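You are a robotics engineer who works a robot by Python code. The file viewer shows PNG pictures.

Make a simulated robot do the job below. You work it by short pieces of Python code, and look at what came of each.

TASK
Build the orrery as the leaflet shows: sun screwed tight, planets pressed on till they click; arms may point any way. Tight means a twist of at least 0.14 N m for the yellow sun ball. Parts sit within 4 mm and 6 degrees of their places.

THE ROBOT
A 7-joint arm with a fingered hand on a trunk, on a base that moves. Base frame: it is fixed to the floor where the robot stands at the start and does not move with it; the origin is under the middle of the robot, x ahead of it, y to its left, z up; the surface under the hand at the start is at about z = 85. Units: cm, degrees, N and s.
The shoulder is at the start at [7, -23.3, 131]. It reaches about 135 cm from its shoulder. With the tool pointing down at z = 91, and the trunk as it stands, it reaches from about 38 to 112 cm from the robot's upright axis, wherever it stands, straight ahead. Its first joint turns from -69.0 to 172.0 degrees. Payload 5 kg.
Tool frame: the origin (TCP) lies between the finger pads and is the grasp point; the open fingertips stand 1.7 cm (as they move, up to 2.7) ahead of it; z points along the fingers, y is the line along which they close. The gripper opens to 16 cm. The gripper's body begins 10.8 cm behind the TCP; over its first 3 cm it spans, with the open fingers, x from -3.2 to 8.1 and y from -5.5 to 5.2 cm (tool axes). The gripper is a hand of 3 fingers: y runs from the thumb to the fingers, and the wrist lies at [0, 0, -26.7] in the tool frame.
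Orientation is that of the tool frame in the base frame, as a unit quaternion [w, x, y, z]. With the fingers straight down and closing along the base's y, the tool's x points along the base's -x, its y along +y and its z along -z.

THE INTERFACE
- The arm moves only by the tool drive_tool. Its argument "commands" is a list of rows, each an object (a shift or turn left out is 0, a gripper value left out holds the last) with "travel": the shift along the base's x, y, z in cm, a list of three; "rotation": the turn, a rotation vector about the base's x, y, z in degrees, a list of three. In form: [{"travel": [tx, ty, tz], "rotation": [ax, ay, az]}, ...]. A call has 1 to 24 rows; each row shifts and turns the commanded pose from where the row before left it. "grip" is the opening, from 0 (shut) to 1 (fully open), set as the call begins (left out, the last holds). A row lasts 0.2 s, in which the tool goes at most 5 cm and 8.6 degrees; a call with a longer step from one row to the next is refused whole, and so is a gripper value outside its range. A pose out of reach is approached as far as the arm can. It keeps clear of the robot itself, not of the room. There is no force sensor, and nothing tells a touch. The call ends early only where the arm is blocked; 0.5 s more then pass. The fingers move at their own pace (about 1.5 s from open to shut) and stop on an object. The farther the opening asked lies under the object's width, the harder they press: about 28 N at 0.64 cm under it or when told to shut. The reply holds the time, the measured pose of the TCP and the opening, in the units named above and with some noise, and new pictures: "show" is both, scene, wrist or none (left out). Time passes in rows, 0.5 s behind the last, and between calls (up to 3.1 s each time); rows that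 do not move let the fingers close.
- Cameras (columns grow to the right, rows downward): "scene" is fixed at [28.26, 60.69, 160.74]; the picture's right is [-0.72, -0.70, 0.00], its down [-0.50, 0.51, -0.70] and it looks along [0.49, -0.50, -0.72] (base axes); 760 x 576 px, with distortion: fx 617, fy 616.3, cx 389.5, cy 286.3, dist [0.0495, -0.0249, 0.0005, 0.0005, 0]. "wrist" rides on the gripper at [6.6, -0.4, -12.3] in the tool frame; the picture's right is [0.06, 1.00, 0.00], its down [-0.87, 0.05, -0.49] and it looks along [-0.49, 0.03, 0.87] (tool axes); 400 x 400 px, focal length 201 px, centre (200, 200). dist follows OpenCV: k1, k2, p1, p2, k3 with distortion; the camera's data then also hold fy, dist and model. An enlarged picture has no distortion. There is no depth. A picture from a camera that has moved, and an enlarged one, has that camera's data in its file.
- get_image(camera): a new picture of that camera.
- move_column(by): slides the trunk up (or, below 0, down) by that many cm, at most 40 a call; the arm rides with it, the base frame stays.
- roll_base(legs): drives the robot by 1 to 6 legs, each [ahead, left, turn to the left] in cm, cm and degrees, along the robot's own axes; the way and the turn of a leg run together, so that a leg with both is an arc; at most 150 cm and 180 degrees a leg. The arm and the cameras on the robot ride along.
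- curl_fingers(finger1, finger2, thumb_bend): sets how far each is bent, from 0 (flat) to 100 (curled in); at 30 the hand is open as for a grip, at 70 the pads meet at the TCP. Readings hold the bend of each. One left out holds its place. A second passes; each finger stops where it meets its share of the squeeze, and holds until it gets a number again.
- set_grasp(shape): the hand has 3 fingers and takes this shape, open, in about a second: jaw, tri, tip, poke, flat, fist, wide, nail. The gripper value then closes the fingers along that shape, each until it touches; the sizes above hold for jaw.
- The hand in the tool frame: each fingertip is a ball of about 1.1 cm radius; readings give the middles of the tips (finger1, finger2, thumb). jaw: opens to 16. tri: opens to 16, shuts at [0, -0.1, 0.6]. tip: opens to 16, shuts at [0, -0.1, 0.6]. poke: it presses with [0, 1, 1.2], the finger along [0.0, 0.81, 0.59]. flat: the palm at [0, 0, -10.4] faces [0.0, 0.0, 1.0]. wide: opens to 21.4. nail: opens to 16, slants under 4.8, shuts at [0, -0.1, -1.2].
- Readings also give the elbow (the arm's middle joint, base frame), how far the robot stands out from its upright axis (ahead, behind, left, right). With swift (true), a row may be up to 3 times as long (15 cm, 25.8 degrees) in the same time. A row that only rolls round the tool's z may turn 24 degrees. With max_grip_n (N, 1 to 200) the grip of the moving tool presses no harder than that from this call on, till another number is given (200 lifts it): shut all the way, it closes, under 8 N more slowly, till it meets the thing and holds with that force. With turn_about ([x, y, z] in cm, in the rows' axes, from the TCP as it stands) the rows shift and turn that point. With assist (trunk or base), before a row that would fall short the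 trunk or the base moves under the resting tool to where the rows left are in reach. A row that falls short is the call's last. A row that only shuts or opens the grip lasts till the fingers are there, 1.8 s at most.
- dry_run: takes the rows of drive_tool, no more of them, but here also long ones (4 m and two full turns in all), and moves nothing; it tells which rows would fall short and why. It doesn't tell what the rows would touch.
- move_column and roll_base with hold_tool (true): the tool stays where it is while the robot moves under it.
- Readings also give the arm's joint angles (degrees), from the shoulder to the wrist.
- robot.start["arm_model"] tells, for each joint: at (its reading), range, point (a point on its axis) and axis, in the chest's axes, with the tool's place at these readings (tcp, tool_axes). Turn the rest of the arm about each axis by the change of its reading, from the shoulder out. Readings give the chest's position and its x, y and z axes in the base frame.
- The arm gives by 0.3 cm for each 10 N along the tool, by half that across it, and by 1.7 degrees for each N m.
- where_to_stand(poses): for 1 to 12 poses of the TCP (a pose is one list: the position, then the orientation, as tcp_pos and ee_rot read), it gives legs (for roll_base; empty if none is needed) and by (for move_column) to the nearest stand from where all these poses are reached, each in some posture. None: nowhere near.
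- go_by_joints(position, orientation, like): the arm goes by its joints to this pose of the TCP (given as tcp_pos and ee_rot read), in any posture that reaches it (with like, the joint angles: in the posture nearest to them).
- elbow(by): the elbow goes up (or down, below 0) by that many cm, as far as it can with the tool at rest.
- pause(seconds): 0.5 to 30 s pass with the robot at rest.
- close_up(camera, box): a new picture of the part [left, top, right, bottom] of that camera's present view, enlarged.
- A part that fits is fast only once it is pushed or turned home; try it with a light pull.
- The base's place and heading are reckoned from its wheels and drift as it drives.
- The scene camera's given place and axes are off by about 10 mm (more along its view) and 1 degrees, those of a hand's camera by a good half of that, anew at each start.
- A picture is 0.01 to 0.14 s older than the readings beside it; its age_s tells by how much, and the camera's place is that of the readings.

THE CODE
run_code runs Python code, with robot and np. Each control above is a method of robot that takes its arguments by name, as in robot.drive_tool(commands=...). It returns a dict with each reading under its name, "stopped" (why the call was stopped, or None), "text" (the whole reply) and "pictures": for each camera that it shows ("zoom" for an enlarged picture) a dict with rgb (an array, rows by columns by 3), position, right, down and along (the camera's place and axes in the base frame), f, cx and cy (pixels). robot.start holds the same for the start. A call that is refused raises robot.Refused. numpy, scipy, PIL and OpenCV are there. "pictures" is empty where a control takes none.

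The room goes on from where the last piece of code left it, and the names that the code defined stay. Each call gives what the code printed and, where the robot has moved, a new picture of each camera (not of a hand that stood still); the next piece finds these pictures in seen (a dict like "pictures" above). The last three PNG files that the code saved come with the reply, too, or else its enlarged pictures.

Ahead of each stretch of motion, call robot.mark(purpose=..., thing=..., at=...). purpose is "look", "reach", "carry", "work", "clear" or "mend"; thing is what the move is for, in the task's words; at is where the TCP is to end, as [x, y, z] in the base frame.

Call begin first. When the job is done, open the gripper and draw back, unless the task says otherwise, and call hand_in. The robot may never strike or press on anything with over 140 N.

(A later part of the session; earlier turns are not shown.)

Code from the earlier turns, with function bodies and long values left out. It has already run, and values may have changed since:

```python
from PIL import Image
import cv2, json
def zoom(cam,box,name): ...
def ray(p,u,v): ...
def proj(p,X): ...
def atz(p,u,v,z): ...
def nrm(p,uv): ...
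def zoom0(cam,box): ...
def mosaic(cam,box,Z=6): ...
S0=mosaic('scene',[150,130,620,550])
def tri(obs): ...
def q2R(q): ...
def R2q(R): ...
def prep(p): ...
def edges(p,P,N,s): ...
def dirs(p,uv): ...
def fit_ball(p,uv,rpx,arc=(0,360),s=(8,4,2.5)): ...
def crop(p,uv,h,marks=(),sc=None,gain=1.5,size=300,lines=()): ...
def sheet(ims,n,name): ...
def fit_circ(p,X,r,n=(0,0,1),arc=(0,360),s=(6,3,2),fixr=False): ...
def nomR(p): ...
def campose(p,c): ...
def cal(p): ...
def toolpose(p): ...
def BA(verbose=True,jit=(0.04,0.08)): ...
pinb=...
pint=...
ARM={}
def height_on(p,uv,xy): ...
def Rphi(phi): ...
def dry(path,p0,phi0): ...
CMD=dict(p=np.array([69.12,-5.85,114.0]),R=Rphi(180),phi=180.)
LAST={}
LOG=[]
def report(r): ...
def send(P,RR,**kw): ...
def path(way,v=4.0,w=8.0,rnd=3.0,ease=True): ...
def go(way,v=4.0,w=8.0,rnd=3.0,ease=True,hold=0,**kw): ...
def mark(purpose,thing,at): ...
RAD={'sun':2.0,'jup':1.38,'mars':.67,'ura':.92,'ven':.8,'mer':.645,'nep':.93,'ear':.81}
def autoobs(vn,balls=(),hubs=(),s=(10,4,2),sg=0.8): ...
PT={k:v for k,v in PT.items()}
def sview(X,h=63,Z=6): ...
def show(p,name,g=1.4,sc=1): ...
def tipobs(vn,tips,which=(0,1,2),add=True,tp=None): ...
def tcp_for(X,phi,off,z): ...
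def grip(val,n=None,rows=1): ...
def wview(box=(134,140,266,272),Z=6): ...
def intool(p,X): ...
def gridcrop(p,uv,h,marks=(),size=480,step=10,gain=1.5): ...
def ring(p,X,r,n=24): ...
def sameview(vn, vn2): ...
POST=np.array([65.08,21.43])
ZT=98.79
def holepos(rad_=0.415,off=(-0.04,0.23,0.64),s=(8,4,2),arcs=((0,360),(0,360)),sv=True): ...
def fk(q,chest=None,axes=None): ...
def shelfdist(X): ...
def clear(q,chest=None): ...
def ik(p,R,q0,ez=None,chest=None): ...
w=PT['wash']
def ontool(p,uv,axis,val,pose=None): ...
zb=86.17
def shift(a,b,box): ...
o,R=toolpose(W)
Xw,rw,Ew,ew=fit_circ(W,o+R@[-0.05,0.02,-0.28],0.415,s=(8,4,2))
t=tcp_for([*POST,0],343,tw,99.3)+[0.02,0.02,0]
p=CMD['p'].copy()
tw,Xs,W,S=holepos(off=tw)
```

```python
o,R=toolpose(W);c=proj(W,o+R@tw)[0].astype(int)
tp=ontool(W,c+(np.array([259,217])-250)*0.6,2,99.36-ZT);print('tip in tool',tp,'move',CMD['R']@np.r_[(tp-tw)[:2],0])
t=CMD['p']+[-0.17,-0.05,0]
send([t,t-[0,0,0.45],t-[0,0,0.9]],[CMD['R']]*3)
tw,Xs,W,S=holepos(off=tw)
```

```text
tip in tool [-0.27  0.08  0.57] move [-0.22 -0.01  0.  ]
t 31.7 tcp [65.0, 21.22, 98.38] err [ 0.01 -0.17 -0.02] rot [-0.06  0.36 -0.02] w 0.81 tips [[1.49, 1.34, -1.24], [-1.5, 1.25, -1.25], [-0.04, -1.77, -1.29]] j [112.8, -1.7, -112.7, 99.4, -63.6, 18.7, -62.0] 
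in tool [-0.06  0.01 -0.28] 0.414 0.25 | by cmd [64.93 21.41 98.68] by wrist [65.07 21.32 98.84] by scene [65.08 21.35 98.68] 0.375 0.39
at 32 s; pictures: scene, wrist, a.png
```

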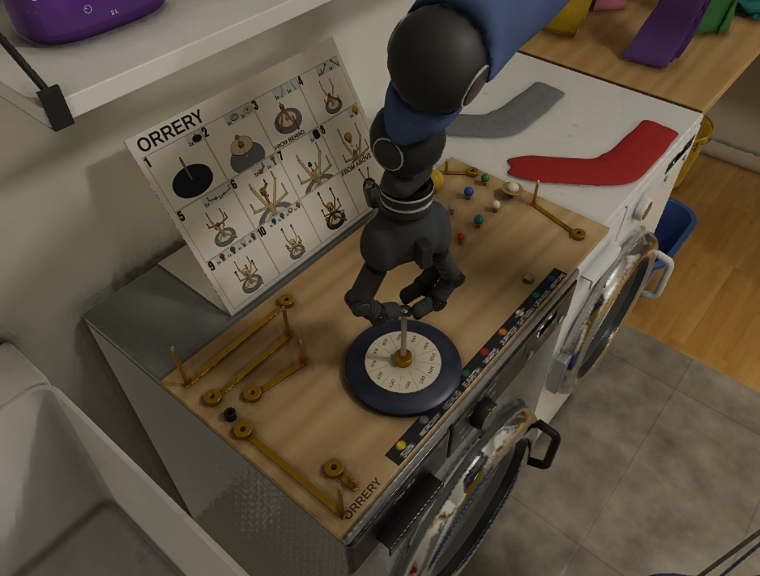

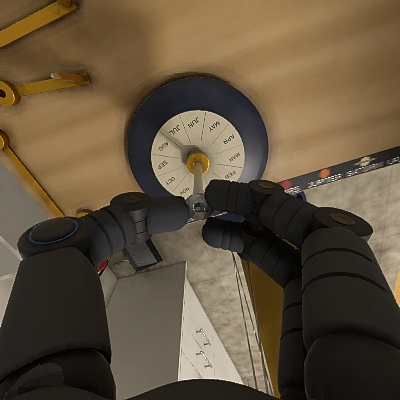

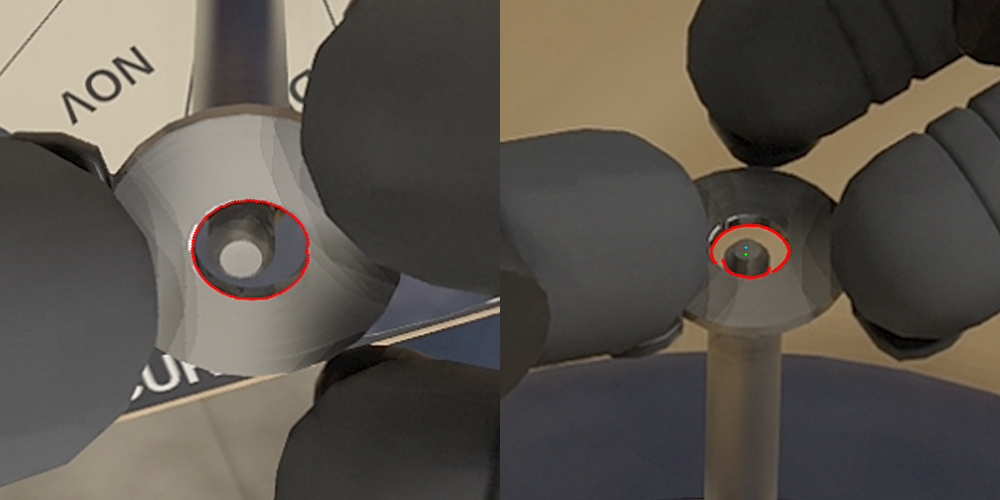

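```python
t=CMD['p']+[0.02,0.06,0]
send([t-[0,0,z] for z in(0.3,0.7,1.1,1.5,2.0)],[CMD['R']]*5)
tw,Xs,W,S=holepos(off=tw,arcs=((-100,100),(-100,100)))
```

```text
t 33.2 tcp [65.03, 21.32, 96.45] err [ 0.02 -0.13  0.05] rot [-0.08  0.24 -0.02] w 0.47 tips [[1.56, 1.13, -1.15], [-1.53, 1.17, -1.31], [-0.08, -1.61, -1.39]] j [111.3, -2.1, -113.5, 99.1, -63.0, 17.3, -62.1] 
in tool [-0.17  0.07 -0.28] 0.429 0.24 | by cmd [64.83 21.44 96.68] by wrist [64.91 21.35 96.77] by scene [64.94 21.39 96.68] 0.484 0.69
at 33 s; pictures: scene, wrist, a.png
```

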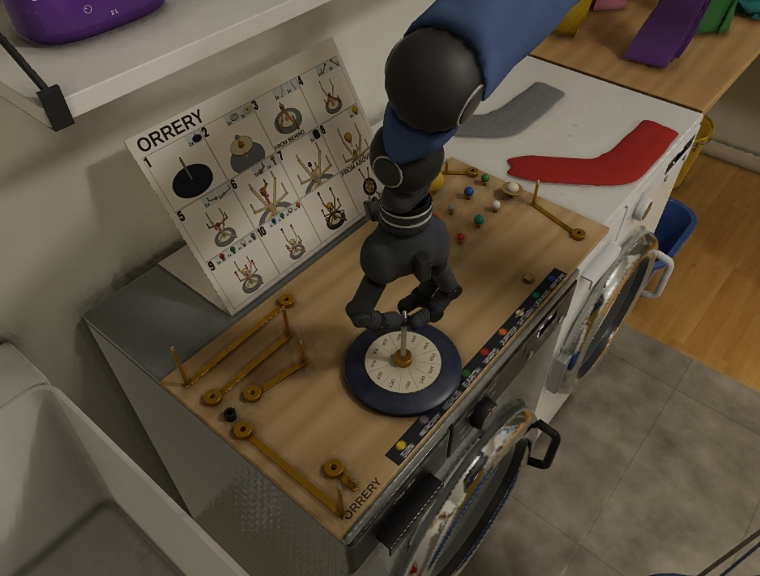

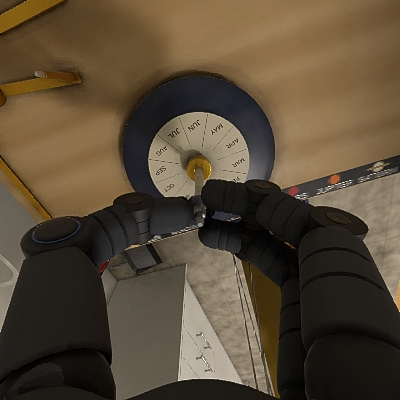

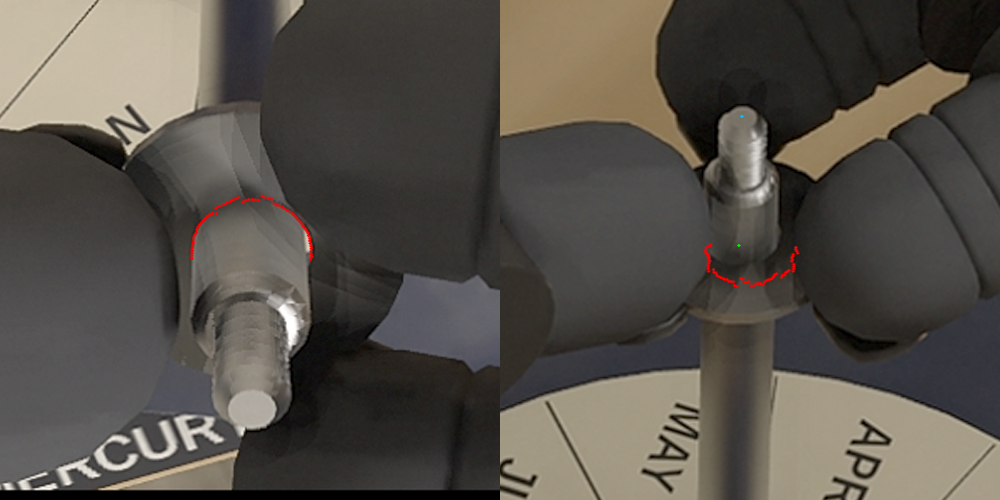

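```python
t=CMD['p']+[0.03,0,0];t[2]=89.2
go([(t,343)],v=1.8)
mark('clear','washer',[*POST,102])
grip(0.18,15)
W=wview();S=sview([*POST,90.5]);show(W,'a.png',sc=0.8);show(S,'b.png')
```

```text
t 34.7 tcp [65.09, 21.4, 89.3] err [ 0.05 -0.05  0.1 ] rot [-0.19  0.26 -0.02] w 0.29 tips [[1.51, 0.85, -1.15], [-1.47, 0.98, -1.21], [-0.03, -1.68, -1.35]] j [106.2, -3.3, -116.5, 97.6, -61.0, 12.5, -62.6] 
t 35.9 tcp [65.06, 21.36, 89.25] err [ 0.02 -0.09  0.05] rot [-0.08  0.24 -0.02] w 2.77 tips [[1.56, 2.52, -1.08], [-1.55, 2.45, -1.09], [-0.03, -2.74, -1.33]] j [106.2, -3.3, -116.5, 97.6, -60.9, 12.4, -62.6]
at 36 s; pictures: scene, wrist, a.png, b.png
```

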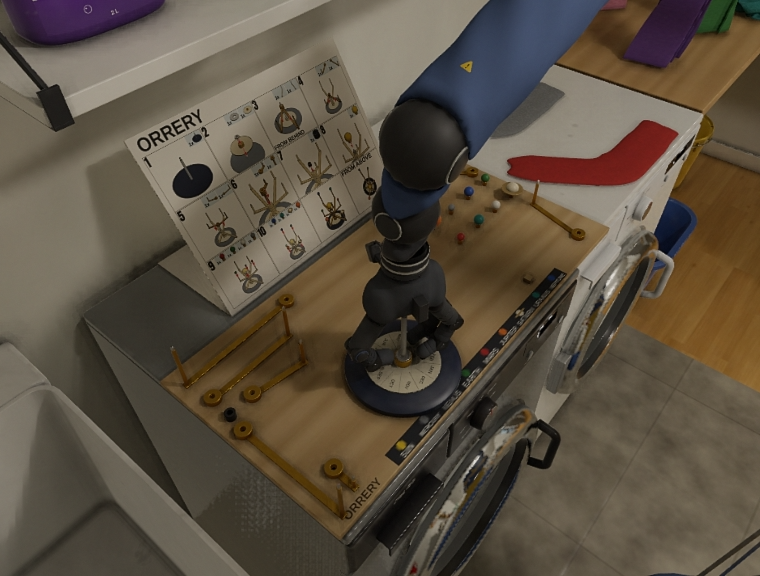

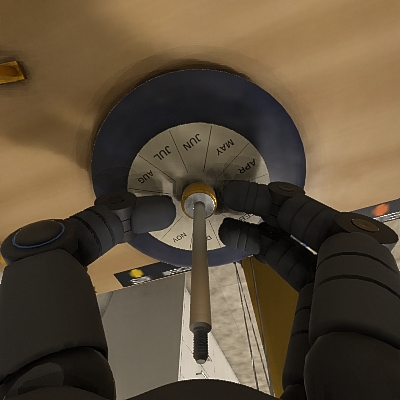

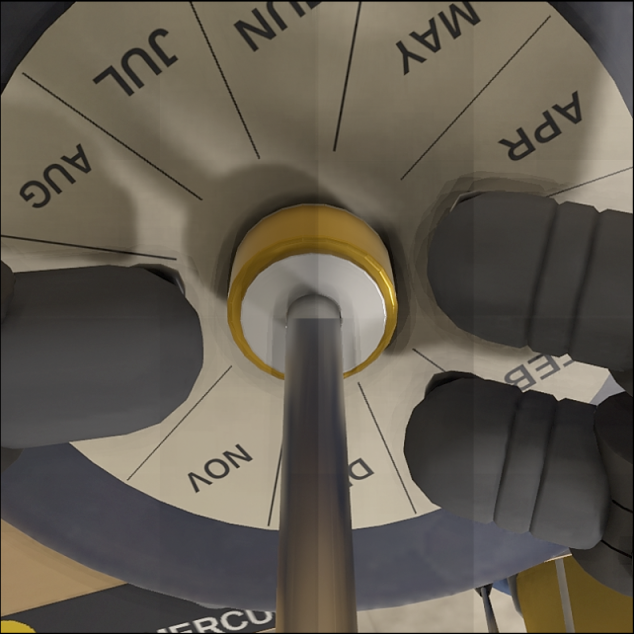

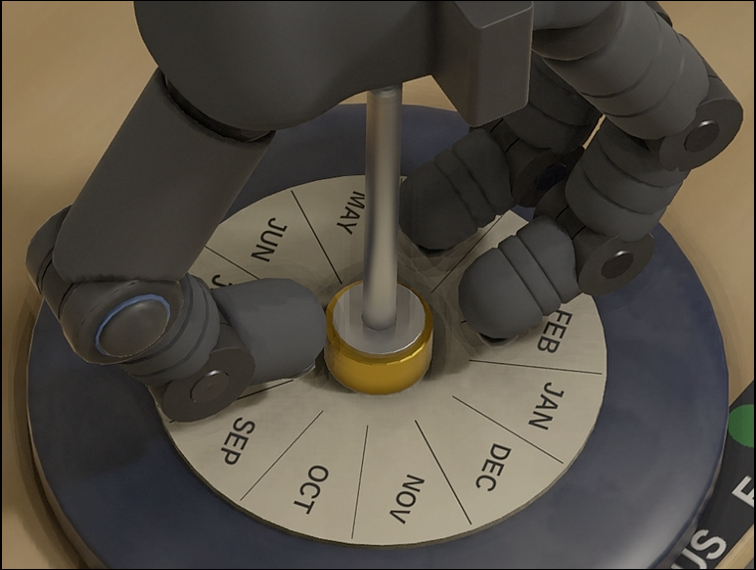

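```python
def upd_arms():
    for k in ARM:
        X=PT[k];b=atz(S0,pinb[k][0]*2+1,pinb[k][1]*2+1,zb+0.3);d=b-X
        ARM[k].update(hub=X,pin=b,L=np.hypot(*d[:2]),ang=np.degrees(np.arctan2(d[1],d[0]))%360,top=height_on(S0,np.array(pint[k])*2+1,b[:2])[0]-zb)
upd_arms();print({k:(round(a['L'],2),round(a['ang'],1),round(a['top'],2)) for k,a in ARM.items()})
h=PT['aN'];phi=ARM['aN']['ang']+90;p=CMD['p'].copy()
way=[([p[0],p[1],101.5],310),([72,23,101],262),([82.5,25.2,95],phi)]
go(way,v=4,w=8.4,dry=True)
mark('reach','Neptune arm',[h[0],h[1],86.1])
go(way,v=4,w=8.4,grip=0.24)
q=np.array(LAST['joint angles']);print('clear now',clear(q),LAST['elbow'])
for z in(91,86.1):
    qq,e=ik(np.r_[h[:2],z],Rphi(phi),q);print(z,qq.round(0),clear(qq),fk(qq)[0][3])
```

```text
{'aN': (np.float64(20.13), np.float64(96.8), np.float64(8.68)), 'aS': (np.float64(14.76), np.float64(275.8), np.float64(6.46)), 'aMa': (np.float64(8.76), np.float64(266.4), np.float64(5.08)), 'aU': (np.float64(17.97), np.float64(185.4), np.float64(7.95)), 'aMe': (np.float64(3.73), np.float64(182.9), np.float64(3.18)), 'aJ': (np.float64(11.03), np.float64(350.4), np.float64(5.48)), 'aE': (np.float64(7.17), np.float64(98.2), np.float64(4.27)), 'aV': (np.float64(5.21), np.float64(43.3), np.float64(3.56))}
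20 every row is in reach
fingertips at the last pose, as now bent (base frame): [[80.7, 27.4, 96.1], [83.7, 27.8, 96.1], [82.8, 22.4, 96.3]]
t 40.3 tcp [82.57, 25.12, 94.98] err [ 0.07 -0.08 -0.02] rot [-0.01  0.11 -0.08] w 3.55 tips [[1.54, 3.03, -1.16], [-1.49, 2.99, -1.16], [-0.05, -3.14, -1.28]] j [103.1, -9.1, -113.2, 66.3, -71.7, 21.8, 69.4] 
clear now 5.580263786532815 [60.86, -10.93, 141.81]
91 [  99.  -13. -118.   54.  -70.   25.   63.] 1.3286679756800055 [ 60.67  -7.18 137.98]
86.1 [  96.  -14. -120.   53.  -68.   23.   63.] 3.8568388608341344 [ 60.82  -6.61 134.79]
at 40 s; pictures: scene, wrist
```

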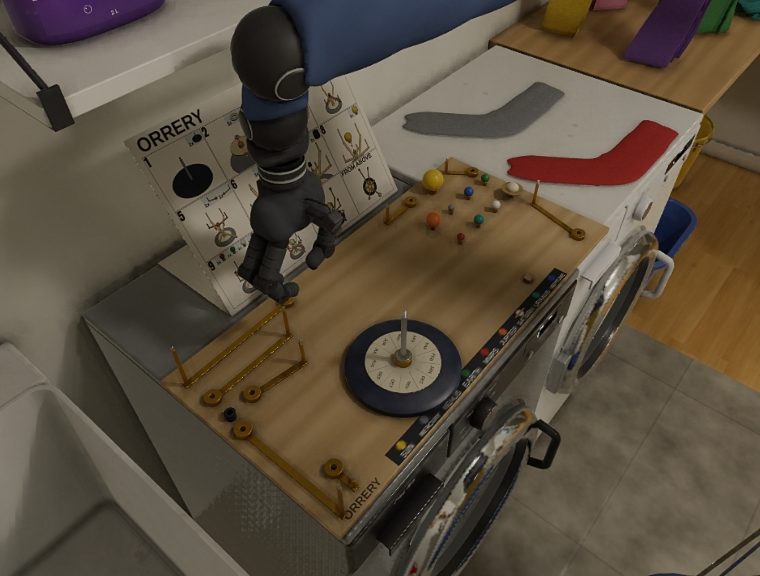

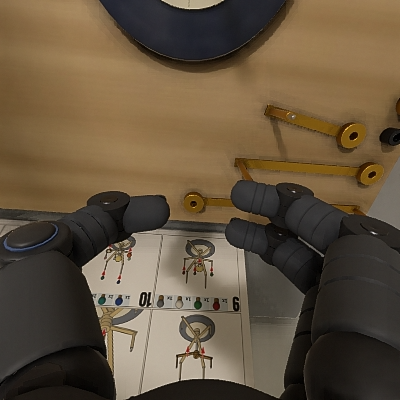

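```python
report(robot.elbow(by=4));q=np.array(LAST['joint angles']);print('clear now',clear(q),LAST['elbow'])
for pp in([86.3,25.3,93.5],[h[0],h[1],88.5],[h[0],h[1],86.1]):
    qq,e=ik(np.array(pp),Rphi(phi),q);print(pp,qq.round(0),clear(qq),fk(qq)[0][3])
go([([86.4,25.3,93.8],phi),([h[0],h[1],88.2],phi)],v=2.5,rnd=1.2)
q=np.array(LAST['joint angles']);print('clear now',clear(q),LAST['elbow'])
def seehub(k,r=None,box=(134,125,266,257),name='a.png'):
    W=wview(box);X,rr,E,e=fit_circ(W,PT[k],RAD[k] if r is None else r,s=(16,6,3,2));ti=intool(W,X)
    print(k,'wrist sees',X,'r',round(rr,3),round(e,2),'in tool',ti,'cam-cmd',toolpose(W)[0]-CMD['p'])
    Image.fromarray(crop(W,np.array(W['rgb'].shape[1::-1])/2,W['rgb'].shape[0]//2,[E],size=660)).save(name);return W,ti
W,ti=seehub('aN')
```

```text
t 41.3 tcp [82.58, 25.13, 94.98] err [ 0.08 -0.07 -0.02] rot [0.   0.   0.04] w 3.55 tips [[1.54, 3.03, -1.16], [-1.49, 2.99, -1.16], [-0.05, -3.14, -1.28]] j [107.5, -10.7, -121.1, 68.5, -63.4, 28.0, 74.2] 
clear now 5.528138821935506 [59.52, -9.54, 145.39]
[86.3, 25.3, 93.5] [ 105.  -13. -125.   60.  -63.   31.   70.] 3.124687140897783 [ 59.71  -7.01 142.97]
[np.float64(87.27407808400717), np.float64(25.374183922504013), 88.5] [ 101.  -15. -127.   56.  -61.   30.   69.] 3.4509706483309444 [ 60.04  -5.79 139.27]
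[np.float64(87.27407808400717), np.float64(25.374183922504013), 86.1] [ 100.  -15. -128.   56.  -60.   30.   69.] 4.892666373213116 [ 60.17  -5.49 137.62]
t: 42.5
tcp_pos: [86.5, 25.41, 92.61]
ee_rot: [-0.004, -0.061, 0.998, 0.0]
grip_width: 3.55
shape: nail
bend: [65.0, 65.0, 50.0]
fingertips: [[1.54, 3.03, -1.16], [-1.49, 2.99, -1.16], [-0.05, -3.14, -1.28]]
joint angles: [104.0, -13.3, -123.0, 59.3, -64.5, 29.8, 68.4]
elbow: [60.01, -7.31, 142.0]
joints allow a turn about the tool's z of: [110.0, -260.0]
trunk travel left (down, up): [-70.0, 24.0]
robot x, y, heading: [0.07, -0.23, 0.0]
stands out: [92.5, 28.0, 34.7, 31.6]
chest position: [0.66, 0.05, 130.9]
chest axes: [[1.0, 0.0, -0.0057], [0.0, 1.0, 0.0001], [0.0057, -0.0001, 1.0]]
stopped in row 5: the arm was blocked; the commanded pose is now the measured one
t 42.5 tcp [86.5, 25.41, 92.61] err [-0.77  0.04  4.41] rot [-0.03  0.46  0.15] w 3.55 tips [[1.54, 3.03, -1.16], [-1.49, 2.99, -1.16], [-0.05, -3.14, -1.28]] j [104.0, -13.3, -123.0, 59.3, -64.5, 29.8, 68.4] STOP stopped in row 5: the arm was blocked; the commanded pose is now the measured one
clear now 3.1438519186169165 [60.01, -7.31, 142.0]
aN wrist sees [87.1  25.18 87.02] r 1.181 0.43 in tool [-0.74 -0.19  5.58] cam-cmd [-0.9  -0.1   4.41]
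at 43 s; pictures: scene, wrist, a.png
```

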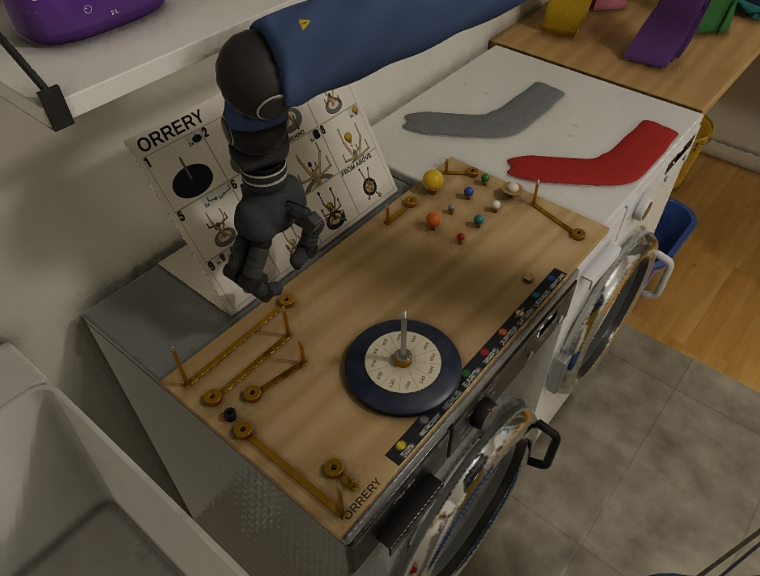

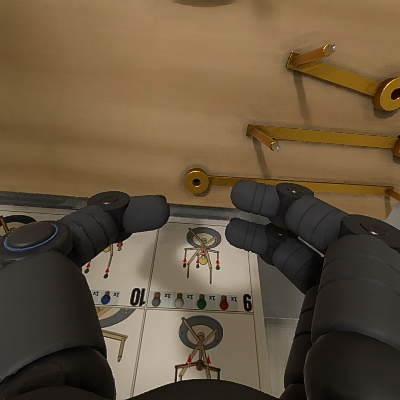

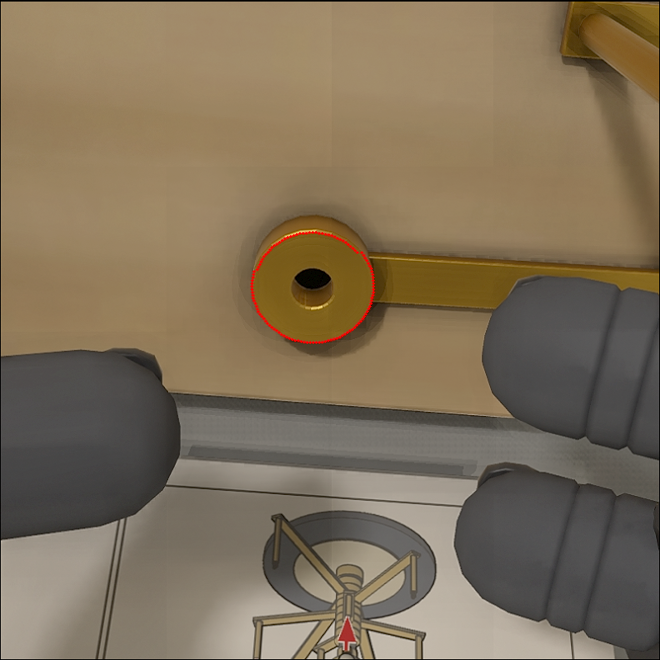

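```python
CMD['p']=np.array(LAST['tcp_pos'],float);CMD['R']=q2R(LAST['ee_rot'])
for l in LOG:
    pts,ax,tcp,Rt=fk(l['joint angles'],l['chest position'],l['chest axes'])
    print(l['t'],l['stands out'],l['tcp_pos'],'j5',pts[4].round(1),'j6',pts[5].round(1),'elb',l['elbow'],[k for k in l if k not in LOG[0]])
SA=cal(mosaic('scene',[120,0,420,400],Z=3));pts,ax,tcp,Rt=fk(LAST['joint angles'])
im=np.clip(255*(SA['rgb']/255.)**0.7,0,255).astype(np.uint8)
for q in proj(SA,pts[3:]): cv2.circle(im,tuple(int(x) for x in q),4,(255,0,0),-1)
for y in range(10,45,5): cv2.circle(im,tuple(int(x) for x in proj(SA,[92-0.1*y,y,127.9])[0]),4,(0,255,0) if y!=25 else (0,0,255),-1)
Image.fromarray(im).save('a.png')
a=robot.start['pictures']['scene']['rgb'].astype(int);b=robot.get_image(camera='scene')['pictures']['scene']['rgb'].astype(int)
Image.fromarray(np.clip(128+3*(b-a),0,255).astype(np.uint8)).save('b.png')
```

```text
2.0 [74.0, 28.0, 28.0, 54.7] [70.99, -5.72, 123.01] j5 [ 55.9  -5.4 156.3] j6 [ 61.1  -5.4 148.5] elb [45.16, -45.41, 165.66] []
6.7 [75.5, 28.0, 28.0, 53.7] [68.17, -8.92, 94.58] j5 [ 65.7  -8.6 130.9] j6 [ 67.6  -8.7 121.7] elb [55.11, -43.92, 152.25] []
7.9 [75.8, 28.0, 28.0, 53.0] [68.44, -9.1, 88.28] j5 [ 66.7  -8.7 124.7] j6 [ 67.9  -8.8 115.3] elb [56.83, -43.22, 148.1] []
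9.2 [75.8, 28.0, 28.0, 52.9] [68.29, -9.08, 88.17] j5 [ 66.8  -8.6 124.6] j6 [ 67.9  -8.7 115.3] elb [56.83, -43.22, 148.1] []
11.9 [78.6, 28.0, 28.0, 32.1] [71.1, 15.3, 102.11] j5 [ 66.9  15.5 137.7] j6 [ 70.5  15.7 129.1] elb [58.14, -22.78, 154.39] []
13.2 [72.4, 28.0, 28.0, 30.9] [65.01, 21.45, 101.3] j5 [ 61.2  21.2 137. ] j6 [ 64.6  21.8 128.2] elb [57.96, -17.55, 153.89] []
14.4 [72.6, 28.0, 28.0, 30.9] [65.17, 21.56, 99.04] j5 [ 61.3  21.4 134.8] j6 [ 64.5  22.  126. ] elb [58.74, -17.85, 152.57] []
15.9 [72.6, 28.0, 28.0, 30.8] [65.14, 21.61, 89.91] j5 [ 62.3  21.5 126. ] j6 [ 64.6  21.9 116.8] elb [60.66, -16.16, 146.69] []
18.3 [72.5, 28.0, 28.2, 31.0] [65.22, 21.55, 102.0] j5 [ 61.1  21.1 137.7] j6 [ 64.5  21.8 128.9] elb [58.14, -18.01, 154.33] []
19.2 [73.4, 28.0, 29.8, 31.0] [65.24, 21.55, 101.97] j5 [ 61.1  21.2 137.6] j6 [ 64.5  21.9 128.8] elb [58.14, -18.01, 154.33] []
20.9 [86.7, 28.0, 35.4, 31.5] [77.6, 26.14, 98.91] j5 [ 72.3  26.5 134. ] j6 [ 77.2  26.5 125.9] elb [57.43, -9.88, 151.87] []
22.3 [86.6, 28.0, 35.4, 31.5] [77.61, 26.25, 91.31] j5 [ 72.9  26.6 126.9] j6 [ 77.   26.6 118.4] elb [59.34, -9.52, 146.08] []
23.8 [86.5, 28.0, 35.3, 31.5] [77.52, 26.13, 86.26] j5 [ 73.6  26.6 122. ] j6 [ 77.   26.4 113.2] elb [60.71, -9.51, 141.43] []
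24.3 [86.5, 28.0, 35.3, 31.5] [77.47, 26.15, 86.04] j5 [ 73.5  26.7 121.9] j6 [ 76.9  26.6 113.1] elb [60.82, -9.45, 141.16] []
25.0 [86.5, 28.0, 35.3, 31.5] [77.48, 26.15, 86.0] j5 [ 73.6  26.6 121.8] j6 [ 77.   26.5 113. ] elb [60.6, -9.25, 141.25] []
25.7 [86.5, 28.0, 34.9, 31.5] [77.46, 26.15, 86.0] j5 [ 73.5  26.6 121.7] j6 [ 76.9  26.5 112.9] elb [60.6, -9.25, 141.25] []
26.8 [86.5, 28.0, 34.7, 31.5] [77.45, 26.13, 85.99] j5 [ 73.5  26.6 121.7] j6 [ 76.9  26.5 112.9] elb [60.6, -9.25, 141.25] []
28.4 [86.5, 28.0, 34.7, 31.4] [77.5, 26.23, 88.72] j5 [ 73.4  26.6 124.5] j6 [ 77.   26.5 115.8] elb [60.16, -9.74, 142.81] []
30.9 [74.2, 28.0, 29.9, 31.0] [65.28, 21.4, 99.36] j5 [ 61.5  21.3 135.2] j6 [ 64.6  21.9 126.3] elb [59.12, -18.42, 151.63] []
31.7 [74.1, 28.0, 29.9, 30.9] [65.0, 21.22, 98.38] j5 [ 61.5  21.2 134.4] j6 [ 64.4  21.7 125.4] elb [59.36, -18.3, 151.11] []
33.2 [74.1, 28.0, 29.9, 30.9] [65.03, 21.32, 96.45] j5 [ 61.7  21.4 132.3] j6 [ 64.4  21.8 123.3] elb [59.72, -17.93, 149.62] []
34.7 [74.1, 28.0, 29.8, 30.7] [65.09, 21.4, 89.3] j5 [ 62.4  21.5 125.4] j6 [ 64.4  21.9 116.2] elb [61.0, -16.61, 144.97] []
35.9 [74.0, 28.0, 30.4, 30.8] [65.06, 21.36, 89.25] j5 [ 62.4  21.5 125.4] j6 [ 64.4  21.8 116.2] elb [61.0, -16.61, 144.97] []
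40.3 [88.3, 28.0, 34.4, 31.3] [82.57, 25.12, 94.98] j5 [ 78.7  26.4 130.8] j6 [ 82.1  25.6 122. ] elb [60.86, -10.93, 141.81] []
41.3 [88.3, 28.0, 34.4, 31.5] [82.58, 25.13, 94.98] j5 [ 77.7  26.3 130.4] j6 [ 82.1  25.6 122.1] elb [59.52, -9.54, 145.39] []
42.5 [92.5, 28.0, 34.7, 31.6] [86.5, 25.41, 92.61] j5 [ 81.5  27.  127.8] j6 [ 86.   25.8 119.7] elb [60.01, -7.31, 142.0] ['stopped in row 5']
at 43 s; pictures: a.png, b.png
```

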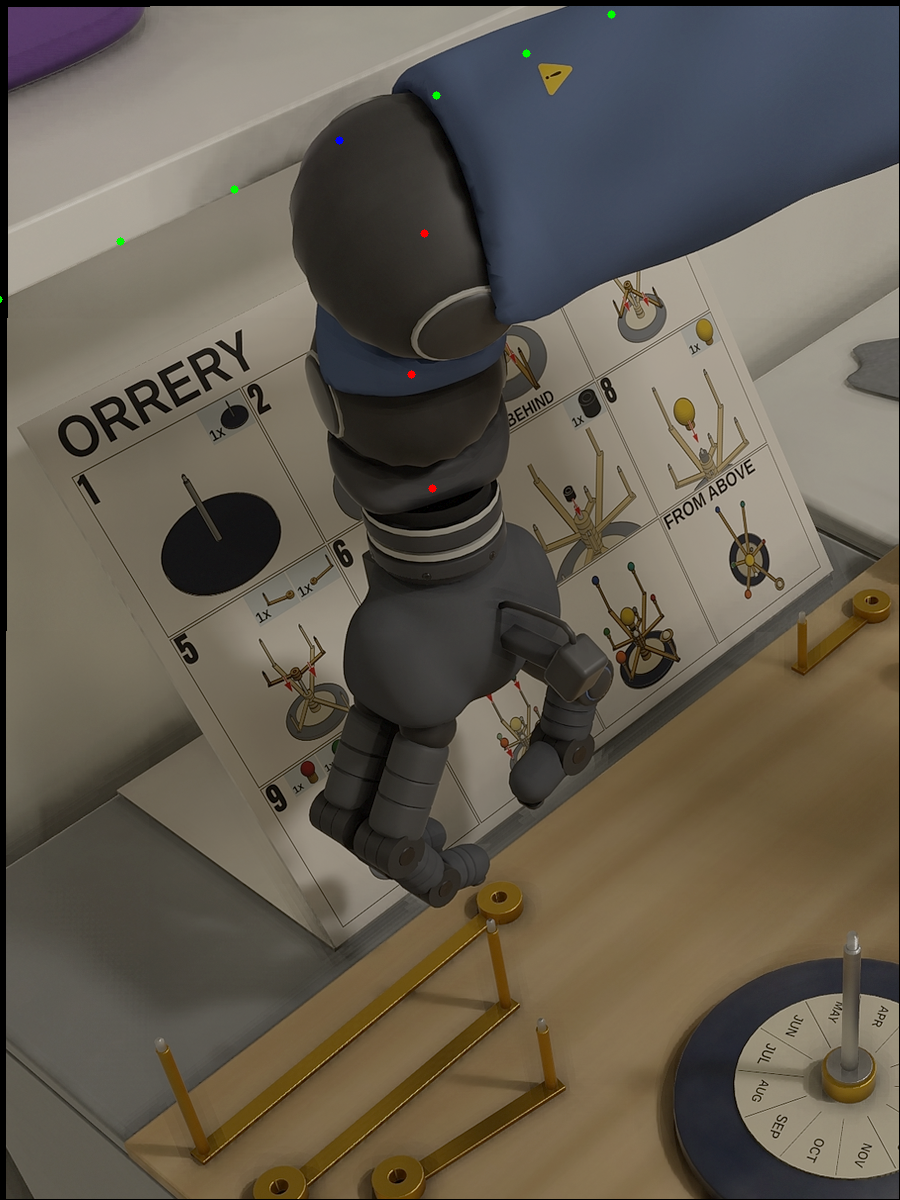

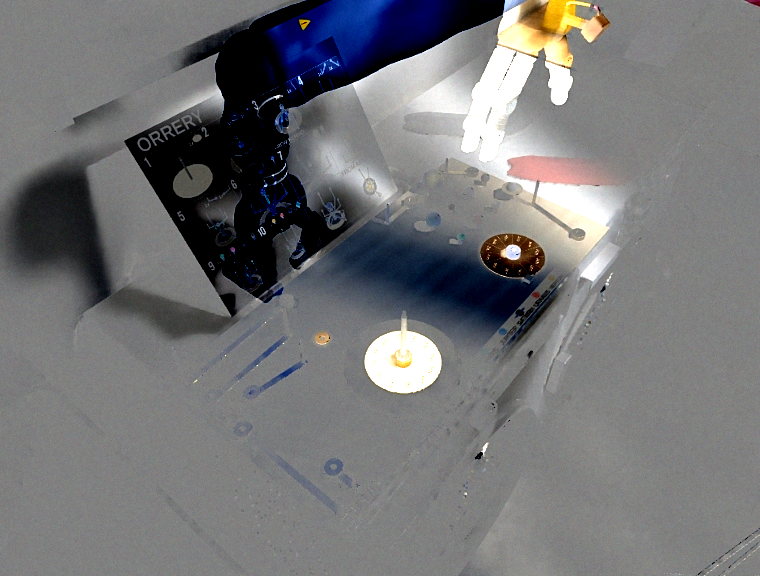

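```python
def clear2(q):
    # joint housings as cylinders, distance to the shelf slab
    pts,ax,tcp,Rt=fk(q);out=[]
    for i,r,hl in((4,4.6,4.6),(5,3.9,4.0)):
        a=ax[i];e1=np.cross(a,[0,0,1.]);e1/=np.linalg.norm(e1);e2=np.cross(a,e1);t=np.linspace(0,6.283,36)
        C=np.cos(t)[:,None]*e1+np.sin(t)[:,None]*e2
        X=np.vstack([pts[i]+s*hl*a+r*f*C for s,f in((1,1),(1,.66),(1,.33),(.5,1),(0,1),(-.5,1),(-1,1))])+[0.5,-0.35,-0.1]
        out.append(shelfdist(X).min())
    return round(float(min(out)),2)
q=np.array(LAST['joint angles']);print('now',clear2(q))
for pp in([86.1,25.2,91.5],[86.2,25.2,89.5],[87.2,25.3,88],[h[0],h[1],86.1]):
    qq,e=ik(np.array(pp),Rphi(phi),q);print(pp,qq.round(0),clear2(qq))
mark('mend','Neptune arm',[86.15,25.2,90.6])
send([np.array(x) for x in([86.2,25.25,92.3],[86.1,25.2,91.7],[86.1,25.2,91.1],[86.15,25.2,90.6])],[Rphi(phi)]*4)
print(clear2(np.array(LAST['joint angles'])))
```

```text
now 1.06
[86.1, 25.2, 91.5] [ 103.  -13. -123.   60.  -64.   29.   69.] 1.35
[86.2, 25.2, 89.5] [ 102.  -13. -124.   59.  -63.   28.   69.] 2.0
[87.2, 25.3, 88] [ 100.  -14. -125.   56.  -62.   29.   67.] 1.97
[np.float64(87.27407808400717), np.float64(25.374183922504013), 86.1] [  99.  -15. -126.   55.  -62.   28.   67.] 3.0
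t 44.1 tcp [86.05, 25.24, 90.61] err [-0.1   0.04  0.01] rot [0.11 0.01 0.04] w 3.55 tips [[1.54, 3.03, -1.16], [-1.49, 2.99, -1.16], [-0.05, -3.14, -1.28]] j [102.7, -12.8, -122.9, 60.3, -63.7, 27.7, 69.1] 
2.09
at 44 s; pictures: scene, wrist
```

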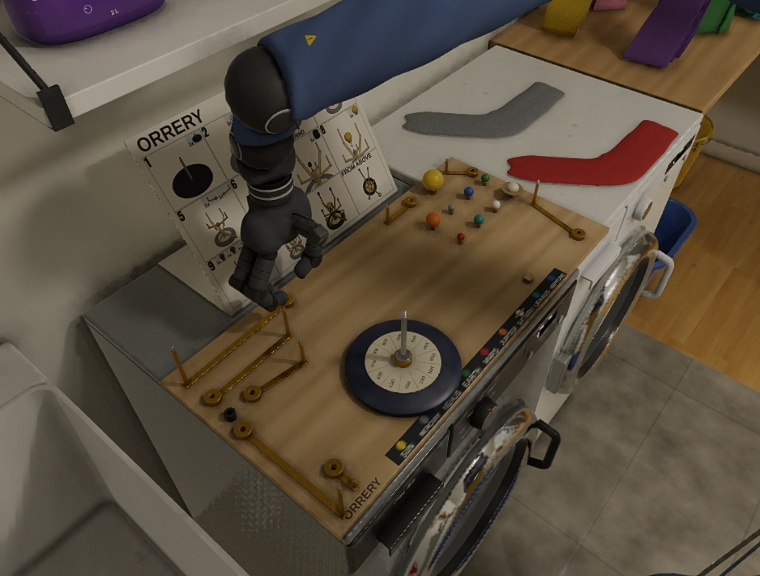

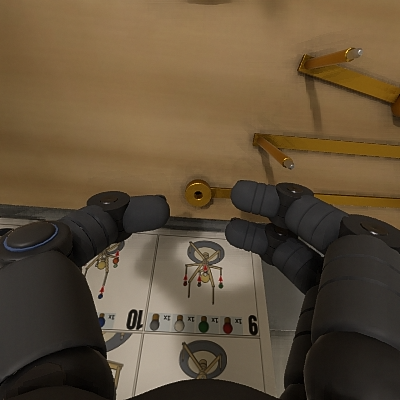

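```python
CMD['phi']=phi;CMD['tilt']=np.zeros(3)
mark('reach','Neptune arm',[87.29,25.13,86.1])
go([([86.35,25.15,88.0],phi),([87.29,25.13,87.0],phi)],v=0.8,rnd=0.6)
print(clear2(np.array(LAST['joint angles'])))
W,ti=seehub('aN')
```

```text
t 45.8 tcp [87.13, 25.19, 86.98] err [-0.16  0.06 -0.02] rot [-0.01  0.11  0.04] w 3.55 tips [[1.54, 3.03, -1.16], [-1.49, 2.99, -1.16], [-0.05, -3.14, -1.28]] j [98.4, -13.6, -122.1, 55.5, -65.2, 25.4, 65.4] 
2.17
aN wrist sees [87.11 25.32 87.02] r 1.199 0.56 in tool [-0.05  0.19  0.07] cam-cmd [-0.21 -0.01  0.09]
at 46 s; pictures: scene, wrist, a.png
```

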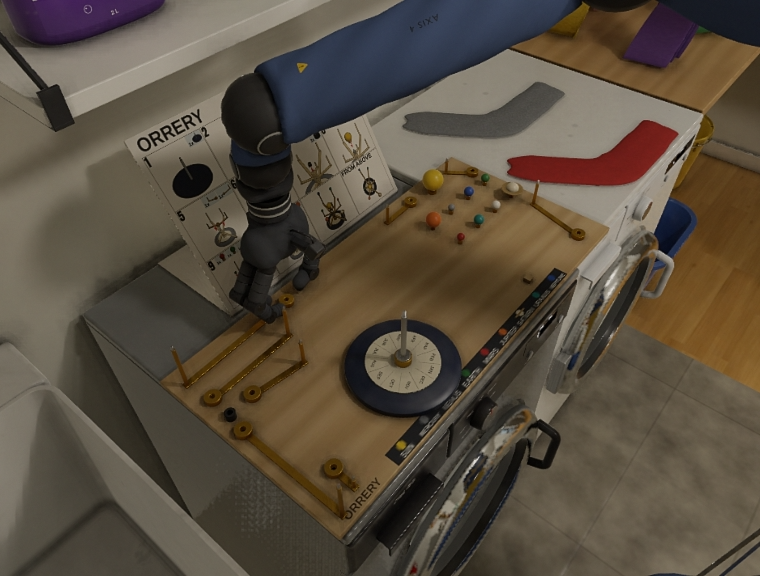

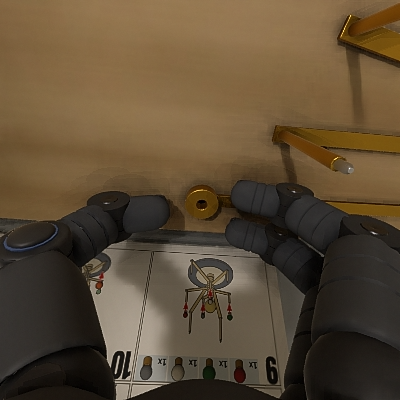

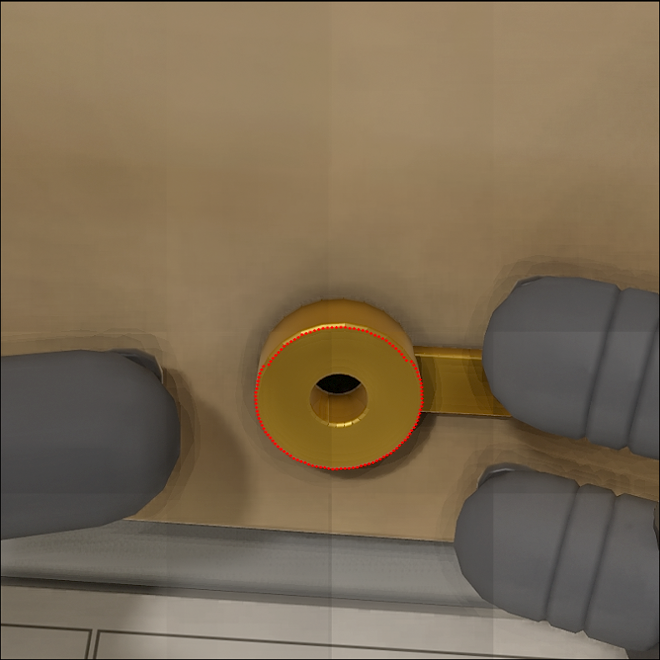

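```python
t=CMD['p'].copy();t[2]=86.1
send([t+[0,0,0.4],t],[CMD['R']]*2)
grip(0,20)
W=wview((134,134,400,266));show(W,'a.png',sc=0.8);Wg=W
```

```text
t 47.3 tcp [87.16, 25.06, 86.15] err [-0.13 -0.07  0.05] rot [0.11 0.01 0.04] w 3.84 tips [[1.49, 3.0, -1.21], [-1.49, 2.99, -1.16], [-0.03, -3.26, -1.27]] j [97.9, -13.5, -122.2, 55.5, -64.9, 24.8, 65.4] 
t 49.2 tcp [87.16, 25.06, 86.14] err [-0.13 -0.07  0.04] rot [0.11 0.12 0.04] w 1.17 tips [[1.47, 1.51, -1.15], [-1.45, 1.43, -1.27], [-0.03, -2.02, -1.39]] j [97.9, -13.5, -122.2, 55.5, -64.9, 24.9, 65.4]
at 49 s; pictures: scene, wrist, a.png
```

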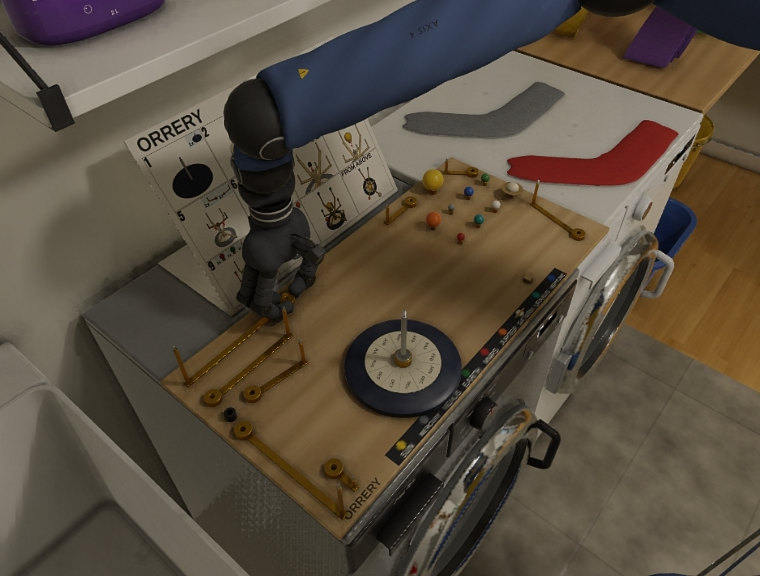

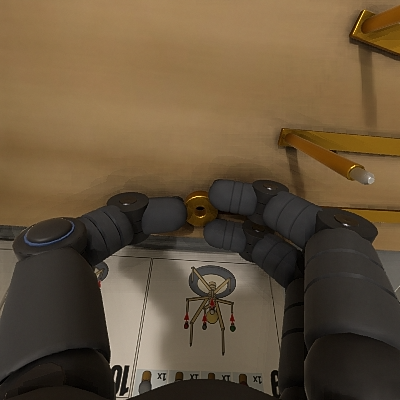

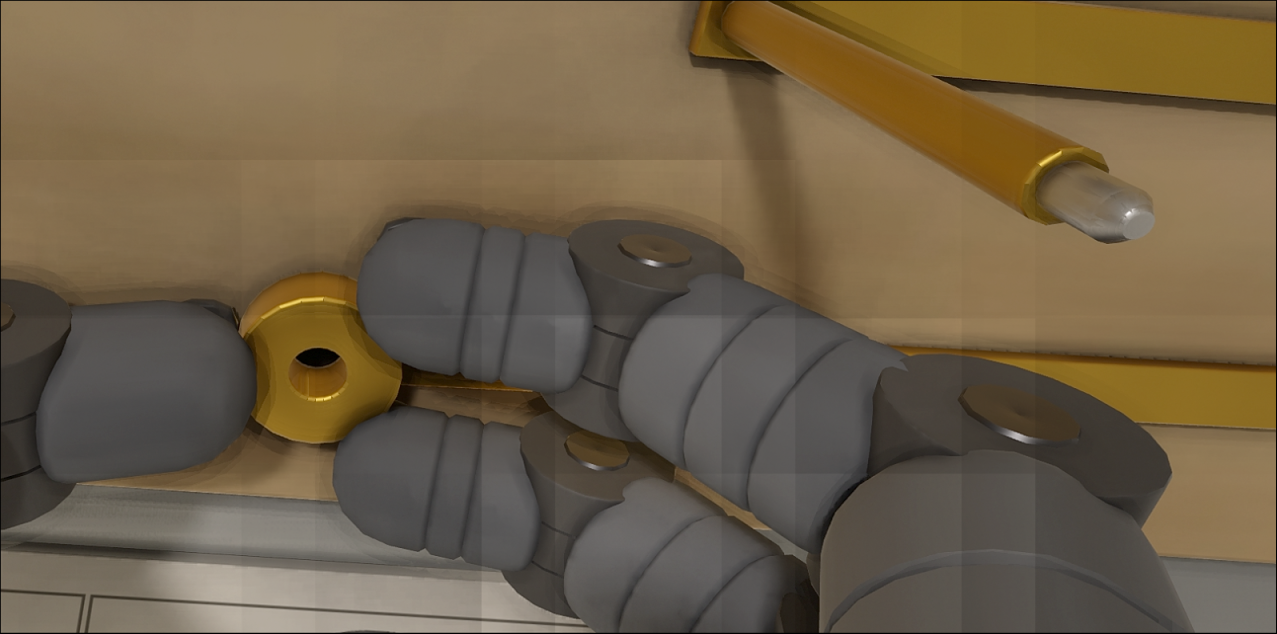

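```python
Sa=sview(ARM['aN']['pin']+[0,0,4])
mark('carry','Neptune arm',[*POST,89.2])
p=CMD['p'].copy()
send([p+[0,0,0.4],p+[-0.1,0,1.1],p+[-0.3,0,1.8]],[CMD['R']]*3)
Sb=sview(ARM['aN']['pin']+[0,0,4]);W=wview((134,134,400,266))
Image.fromarray(np.hstack([crop(Sa,(378,285),280,size=560),crop(Sb,(378,285),280,size=560)])).save('a.png');show(W,'b.png',sc=0.6)
print(proj(Sa,ARM['aN']['pin']),proj(Sa,ARM['aN']['pin']+[-0.3,0,1.8]))
```

```text
t 50.2 tcp [86.8, 25.0, 87.98] err [-0.19 -0.13  0.08] rot [0.   0.   0.15] w 1.0 tips [[1.5, 1.53, -1.16], [-1.53, 1.42, -1.21], [0.01, -1.92, -1.36]] j [99.1, -13.0, -121.2, 56.8, -65.8, 24.9, 65.7] 
[[431. 381.]] [[419.73 344.48]]
at 50 s; pictures: scene, wrist, a.png, b.png
```

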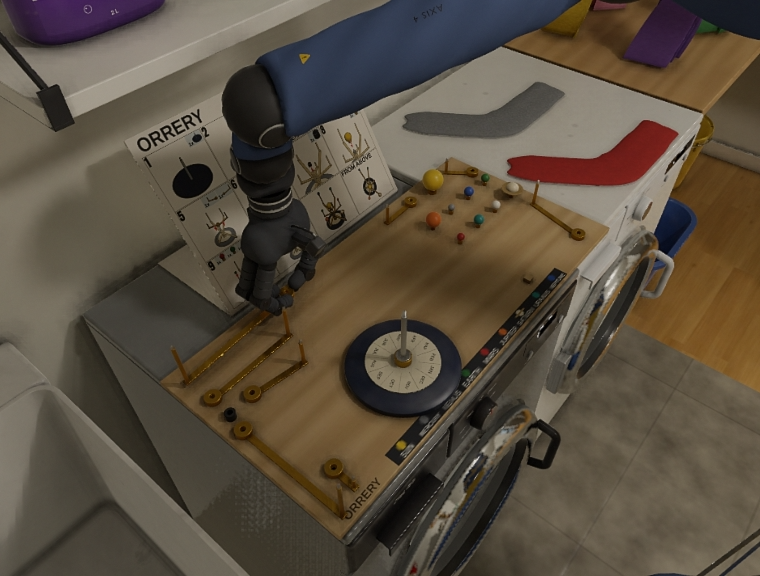

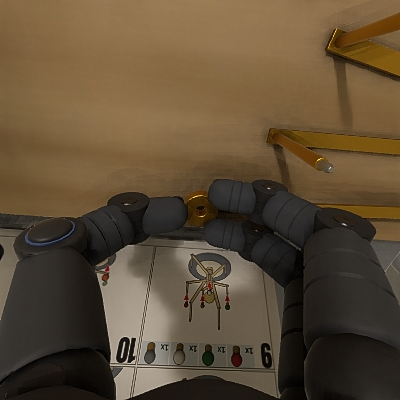

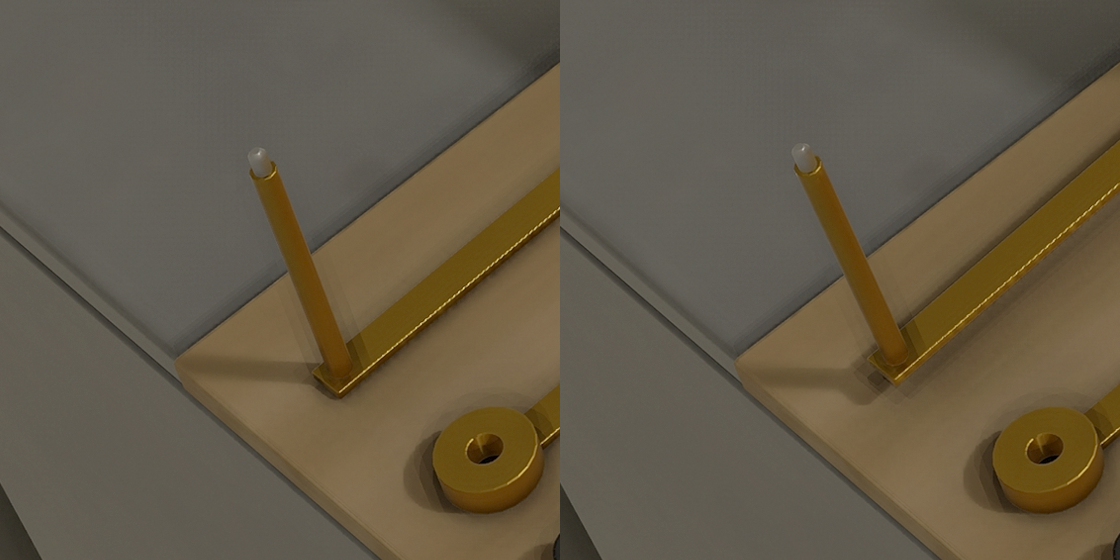

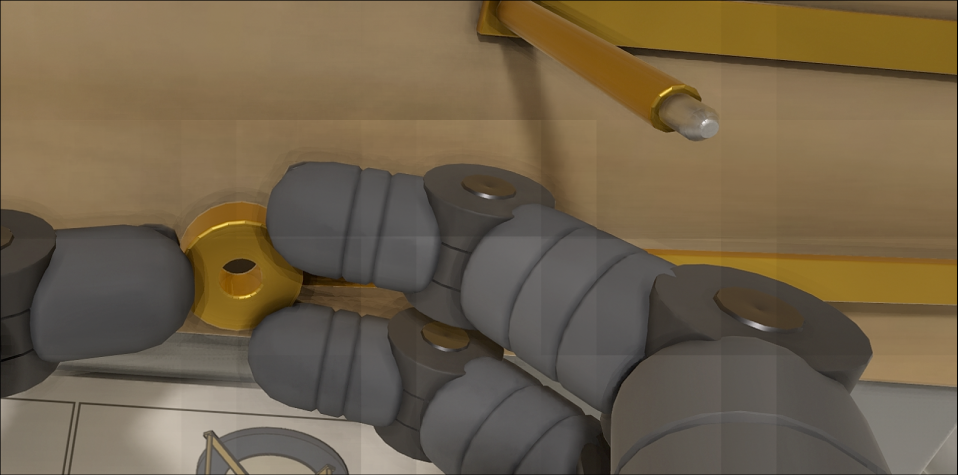

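```python
way=[([86.0,21.5,89.0],phi),([84.9,19,90.0],phi),([84.7,19,94.2],phi),([79,19,101.8],phi)]
q=np.array(LAST['joint angles']);P,RR,k=path(way,v=2.2,rnd=1.2);cl=[]
for a,b in zip(P,RR): q,e=ik(a,b,q);cl.append(clear2(q))
print(cl)
go(way,v=2.2,rnd=1.2,max_grip_n=26)
W=wview((134,134,400,266));show(W,'b.png',sc=0.6)
def armpose(k,beta,sag=3.):
    a=ARM[k];u=CMD['R']@[np.cos(np.radians(beta)),-np.sin(np.radians(beta)),0]
    base=CMD['p']+CMD['R']@[0,0.15,-0.35]+a['L']*u-[0,0,a['L']*np.radians(sag)]
    return base,u
b,u=armpose('aN',-90);Sb=sview(b+[0,0,4]);Image.fromarray(gridcrop(Sb,(378,285),280,[proj(Sb,b),proj(Sb,b+[0,0,8.4]+u*8.4*np.radians(3))],size=560,step=20)).save('a.png')
```

```text
[1.57, 1.75, 2.14, 2.32, 2.04, 2.7, 3.42, 3.7, 4.49, 5.36, 5.82]
t 53.5 tcp [78.84, 18.85, 101.71] err [-0.16 -0.15 -0.09] rot [-0.01  0.11  0.04] w 0.89 tips [[1.5, 1.53, -1.16], [-1.53, 1.42, -1.21], [-0.03, -1.93, -1.31]] j [110.1, -0.9, -112.1, 81.2, -70.8, 23.0, 75.1]
at 54 s; pictures: scene, wrist, b.png, a.png
```

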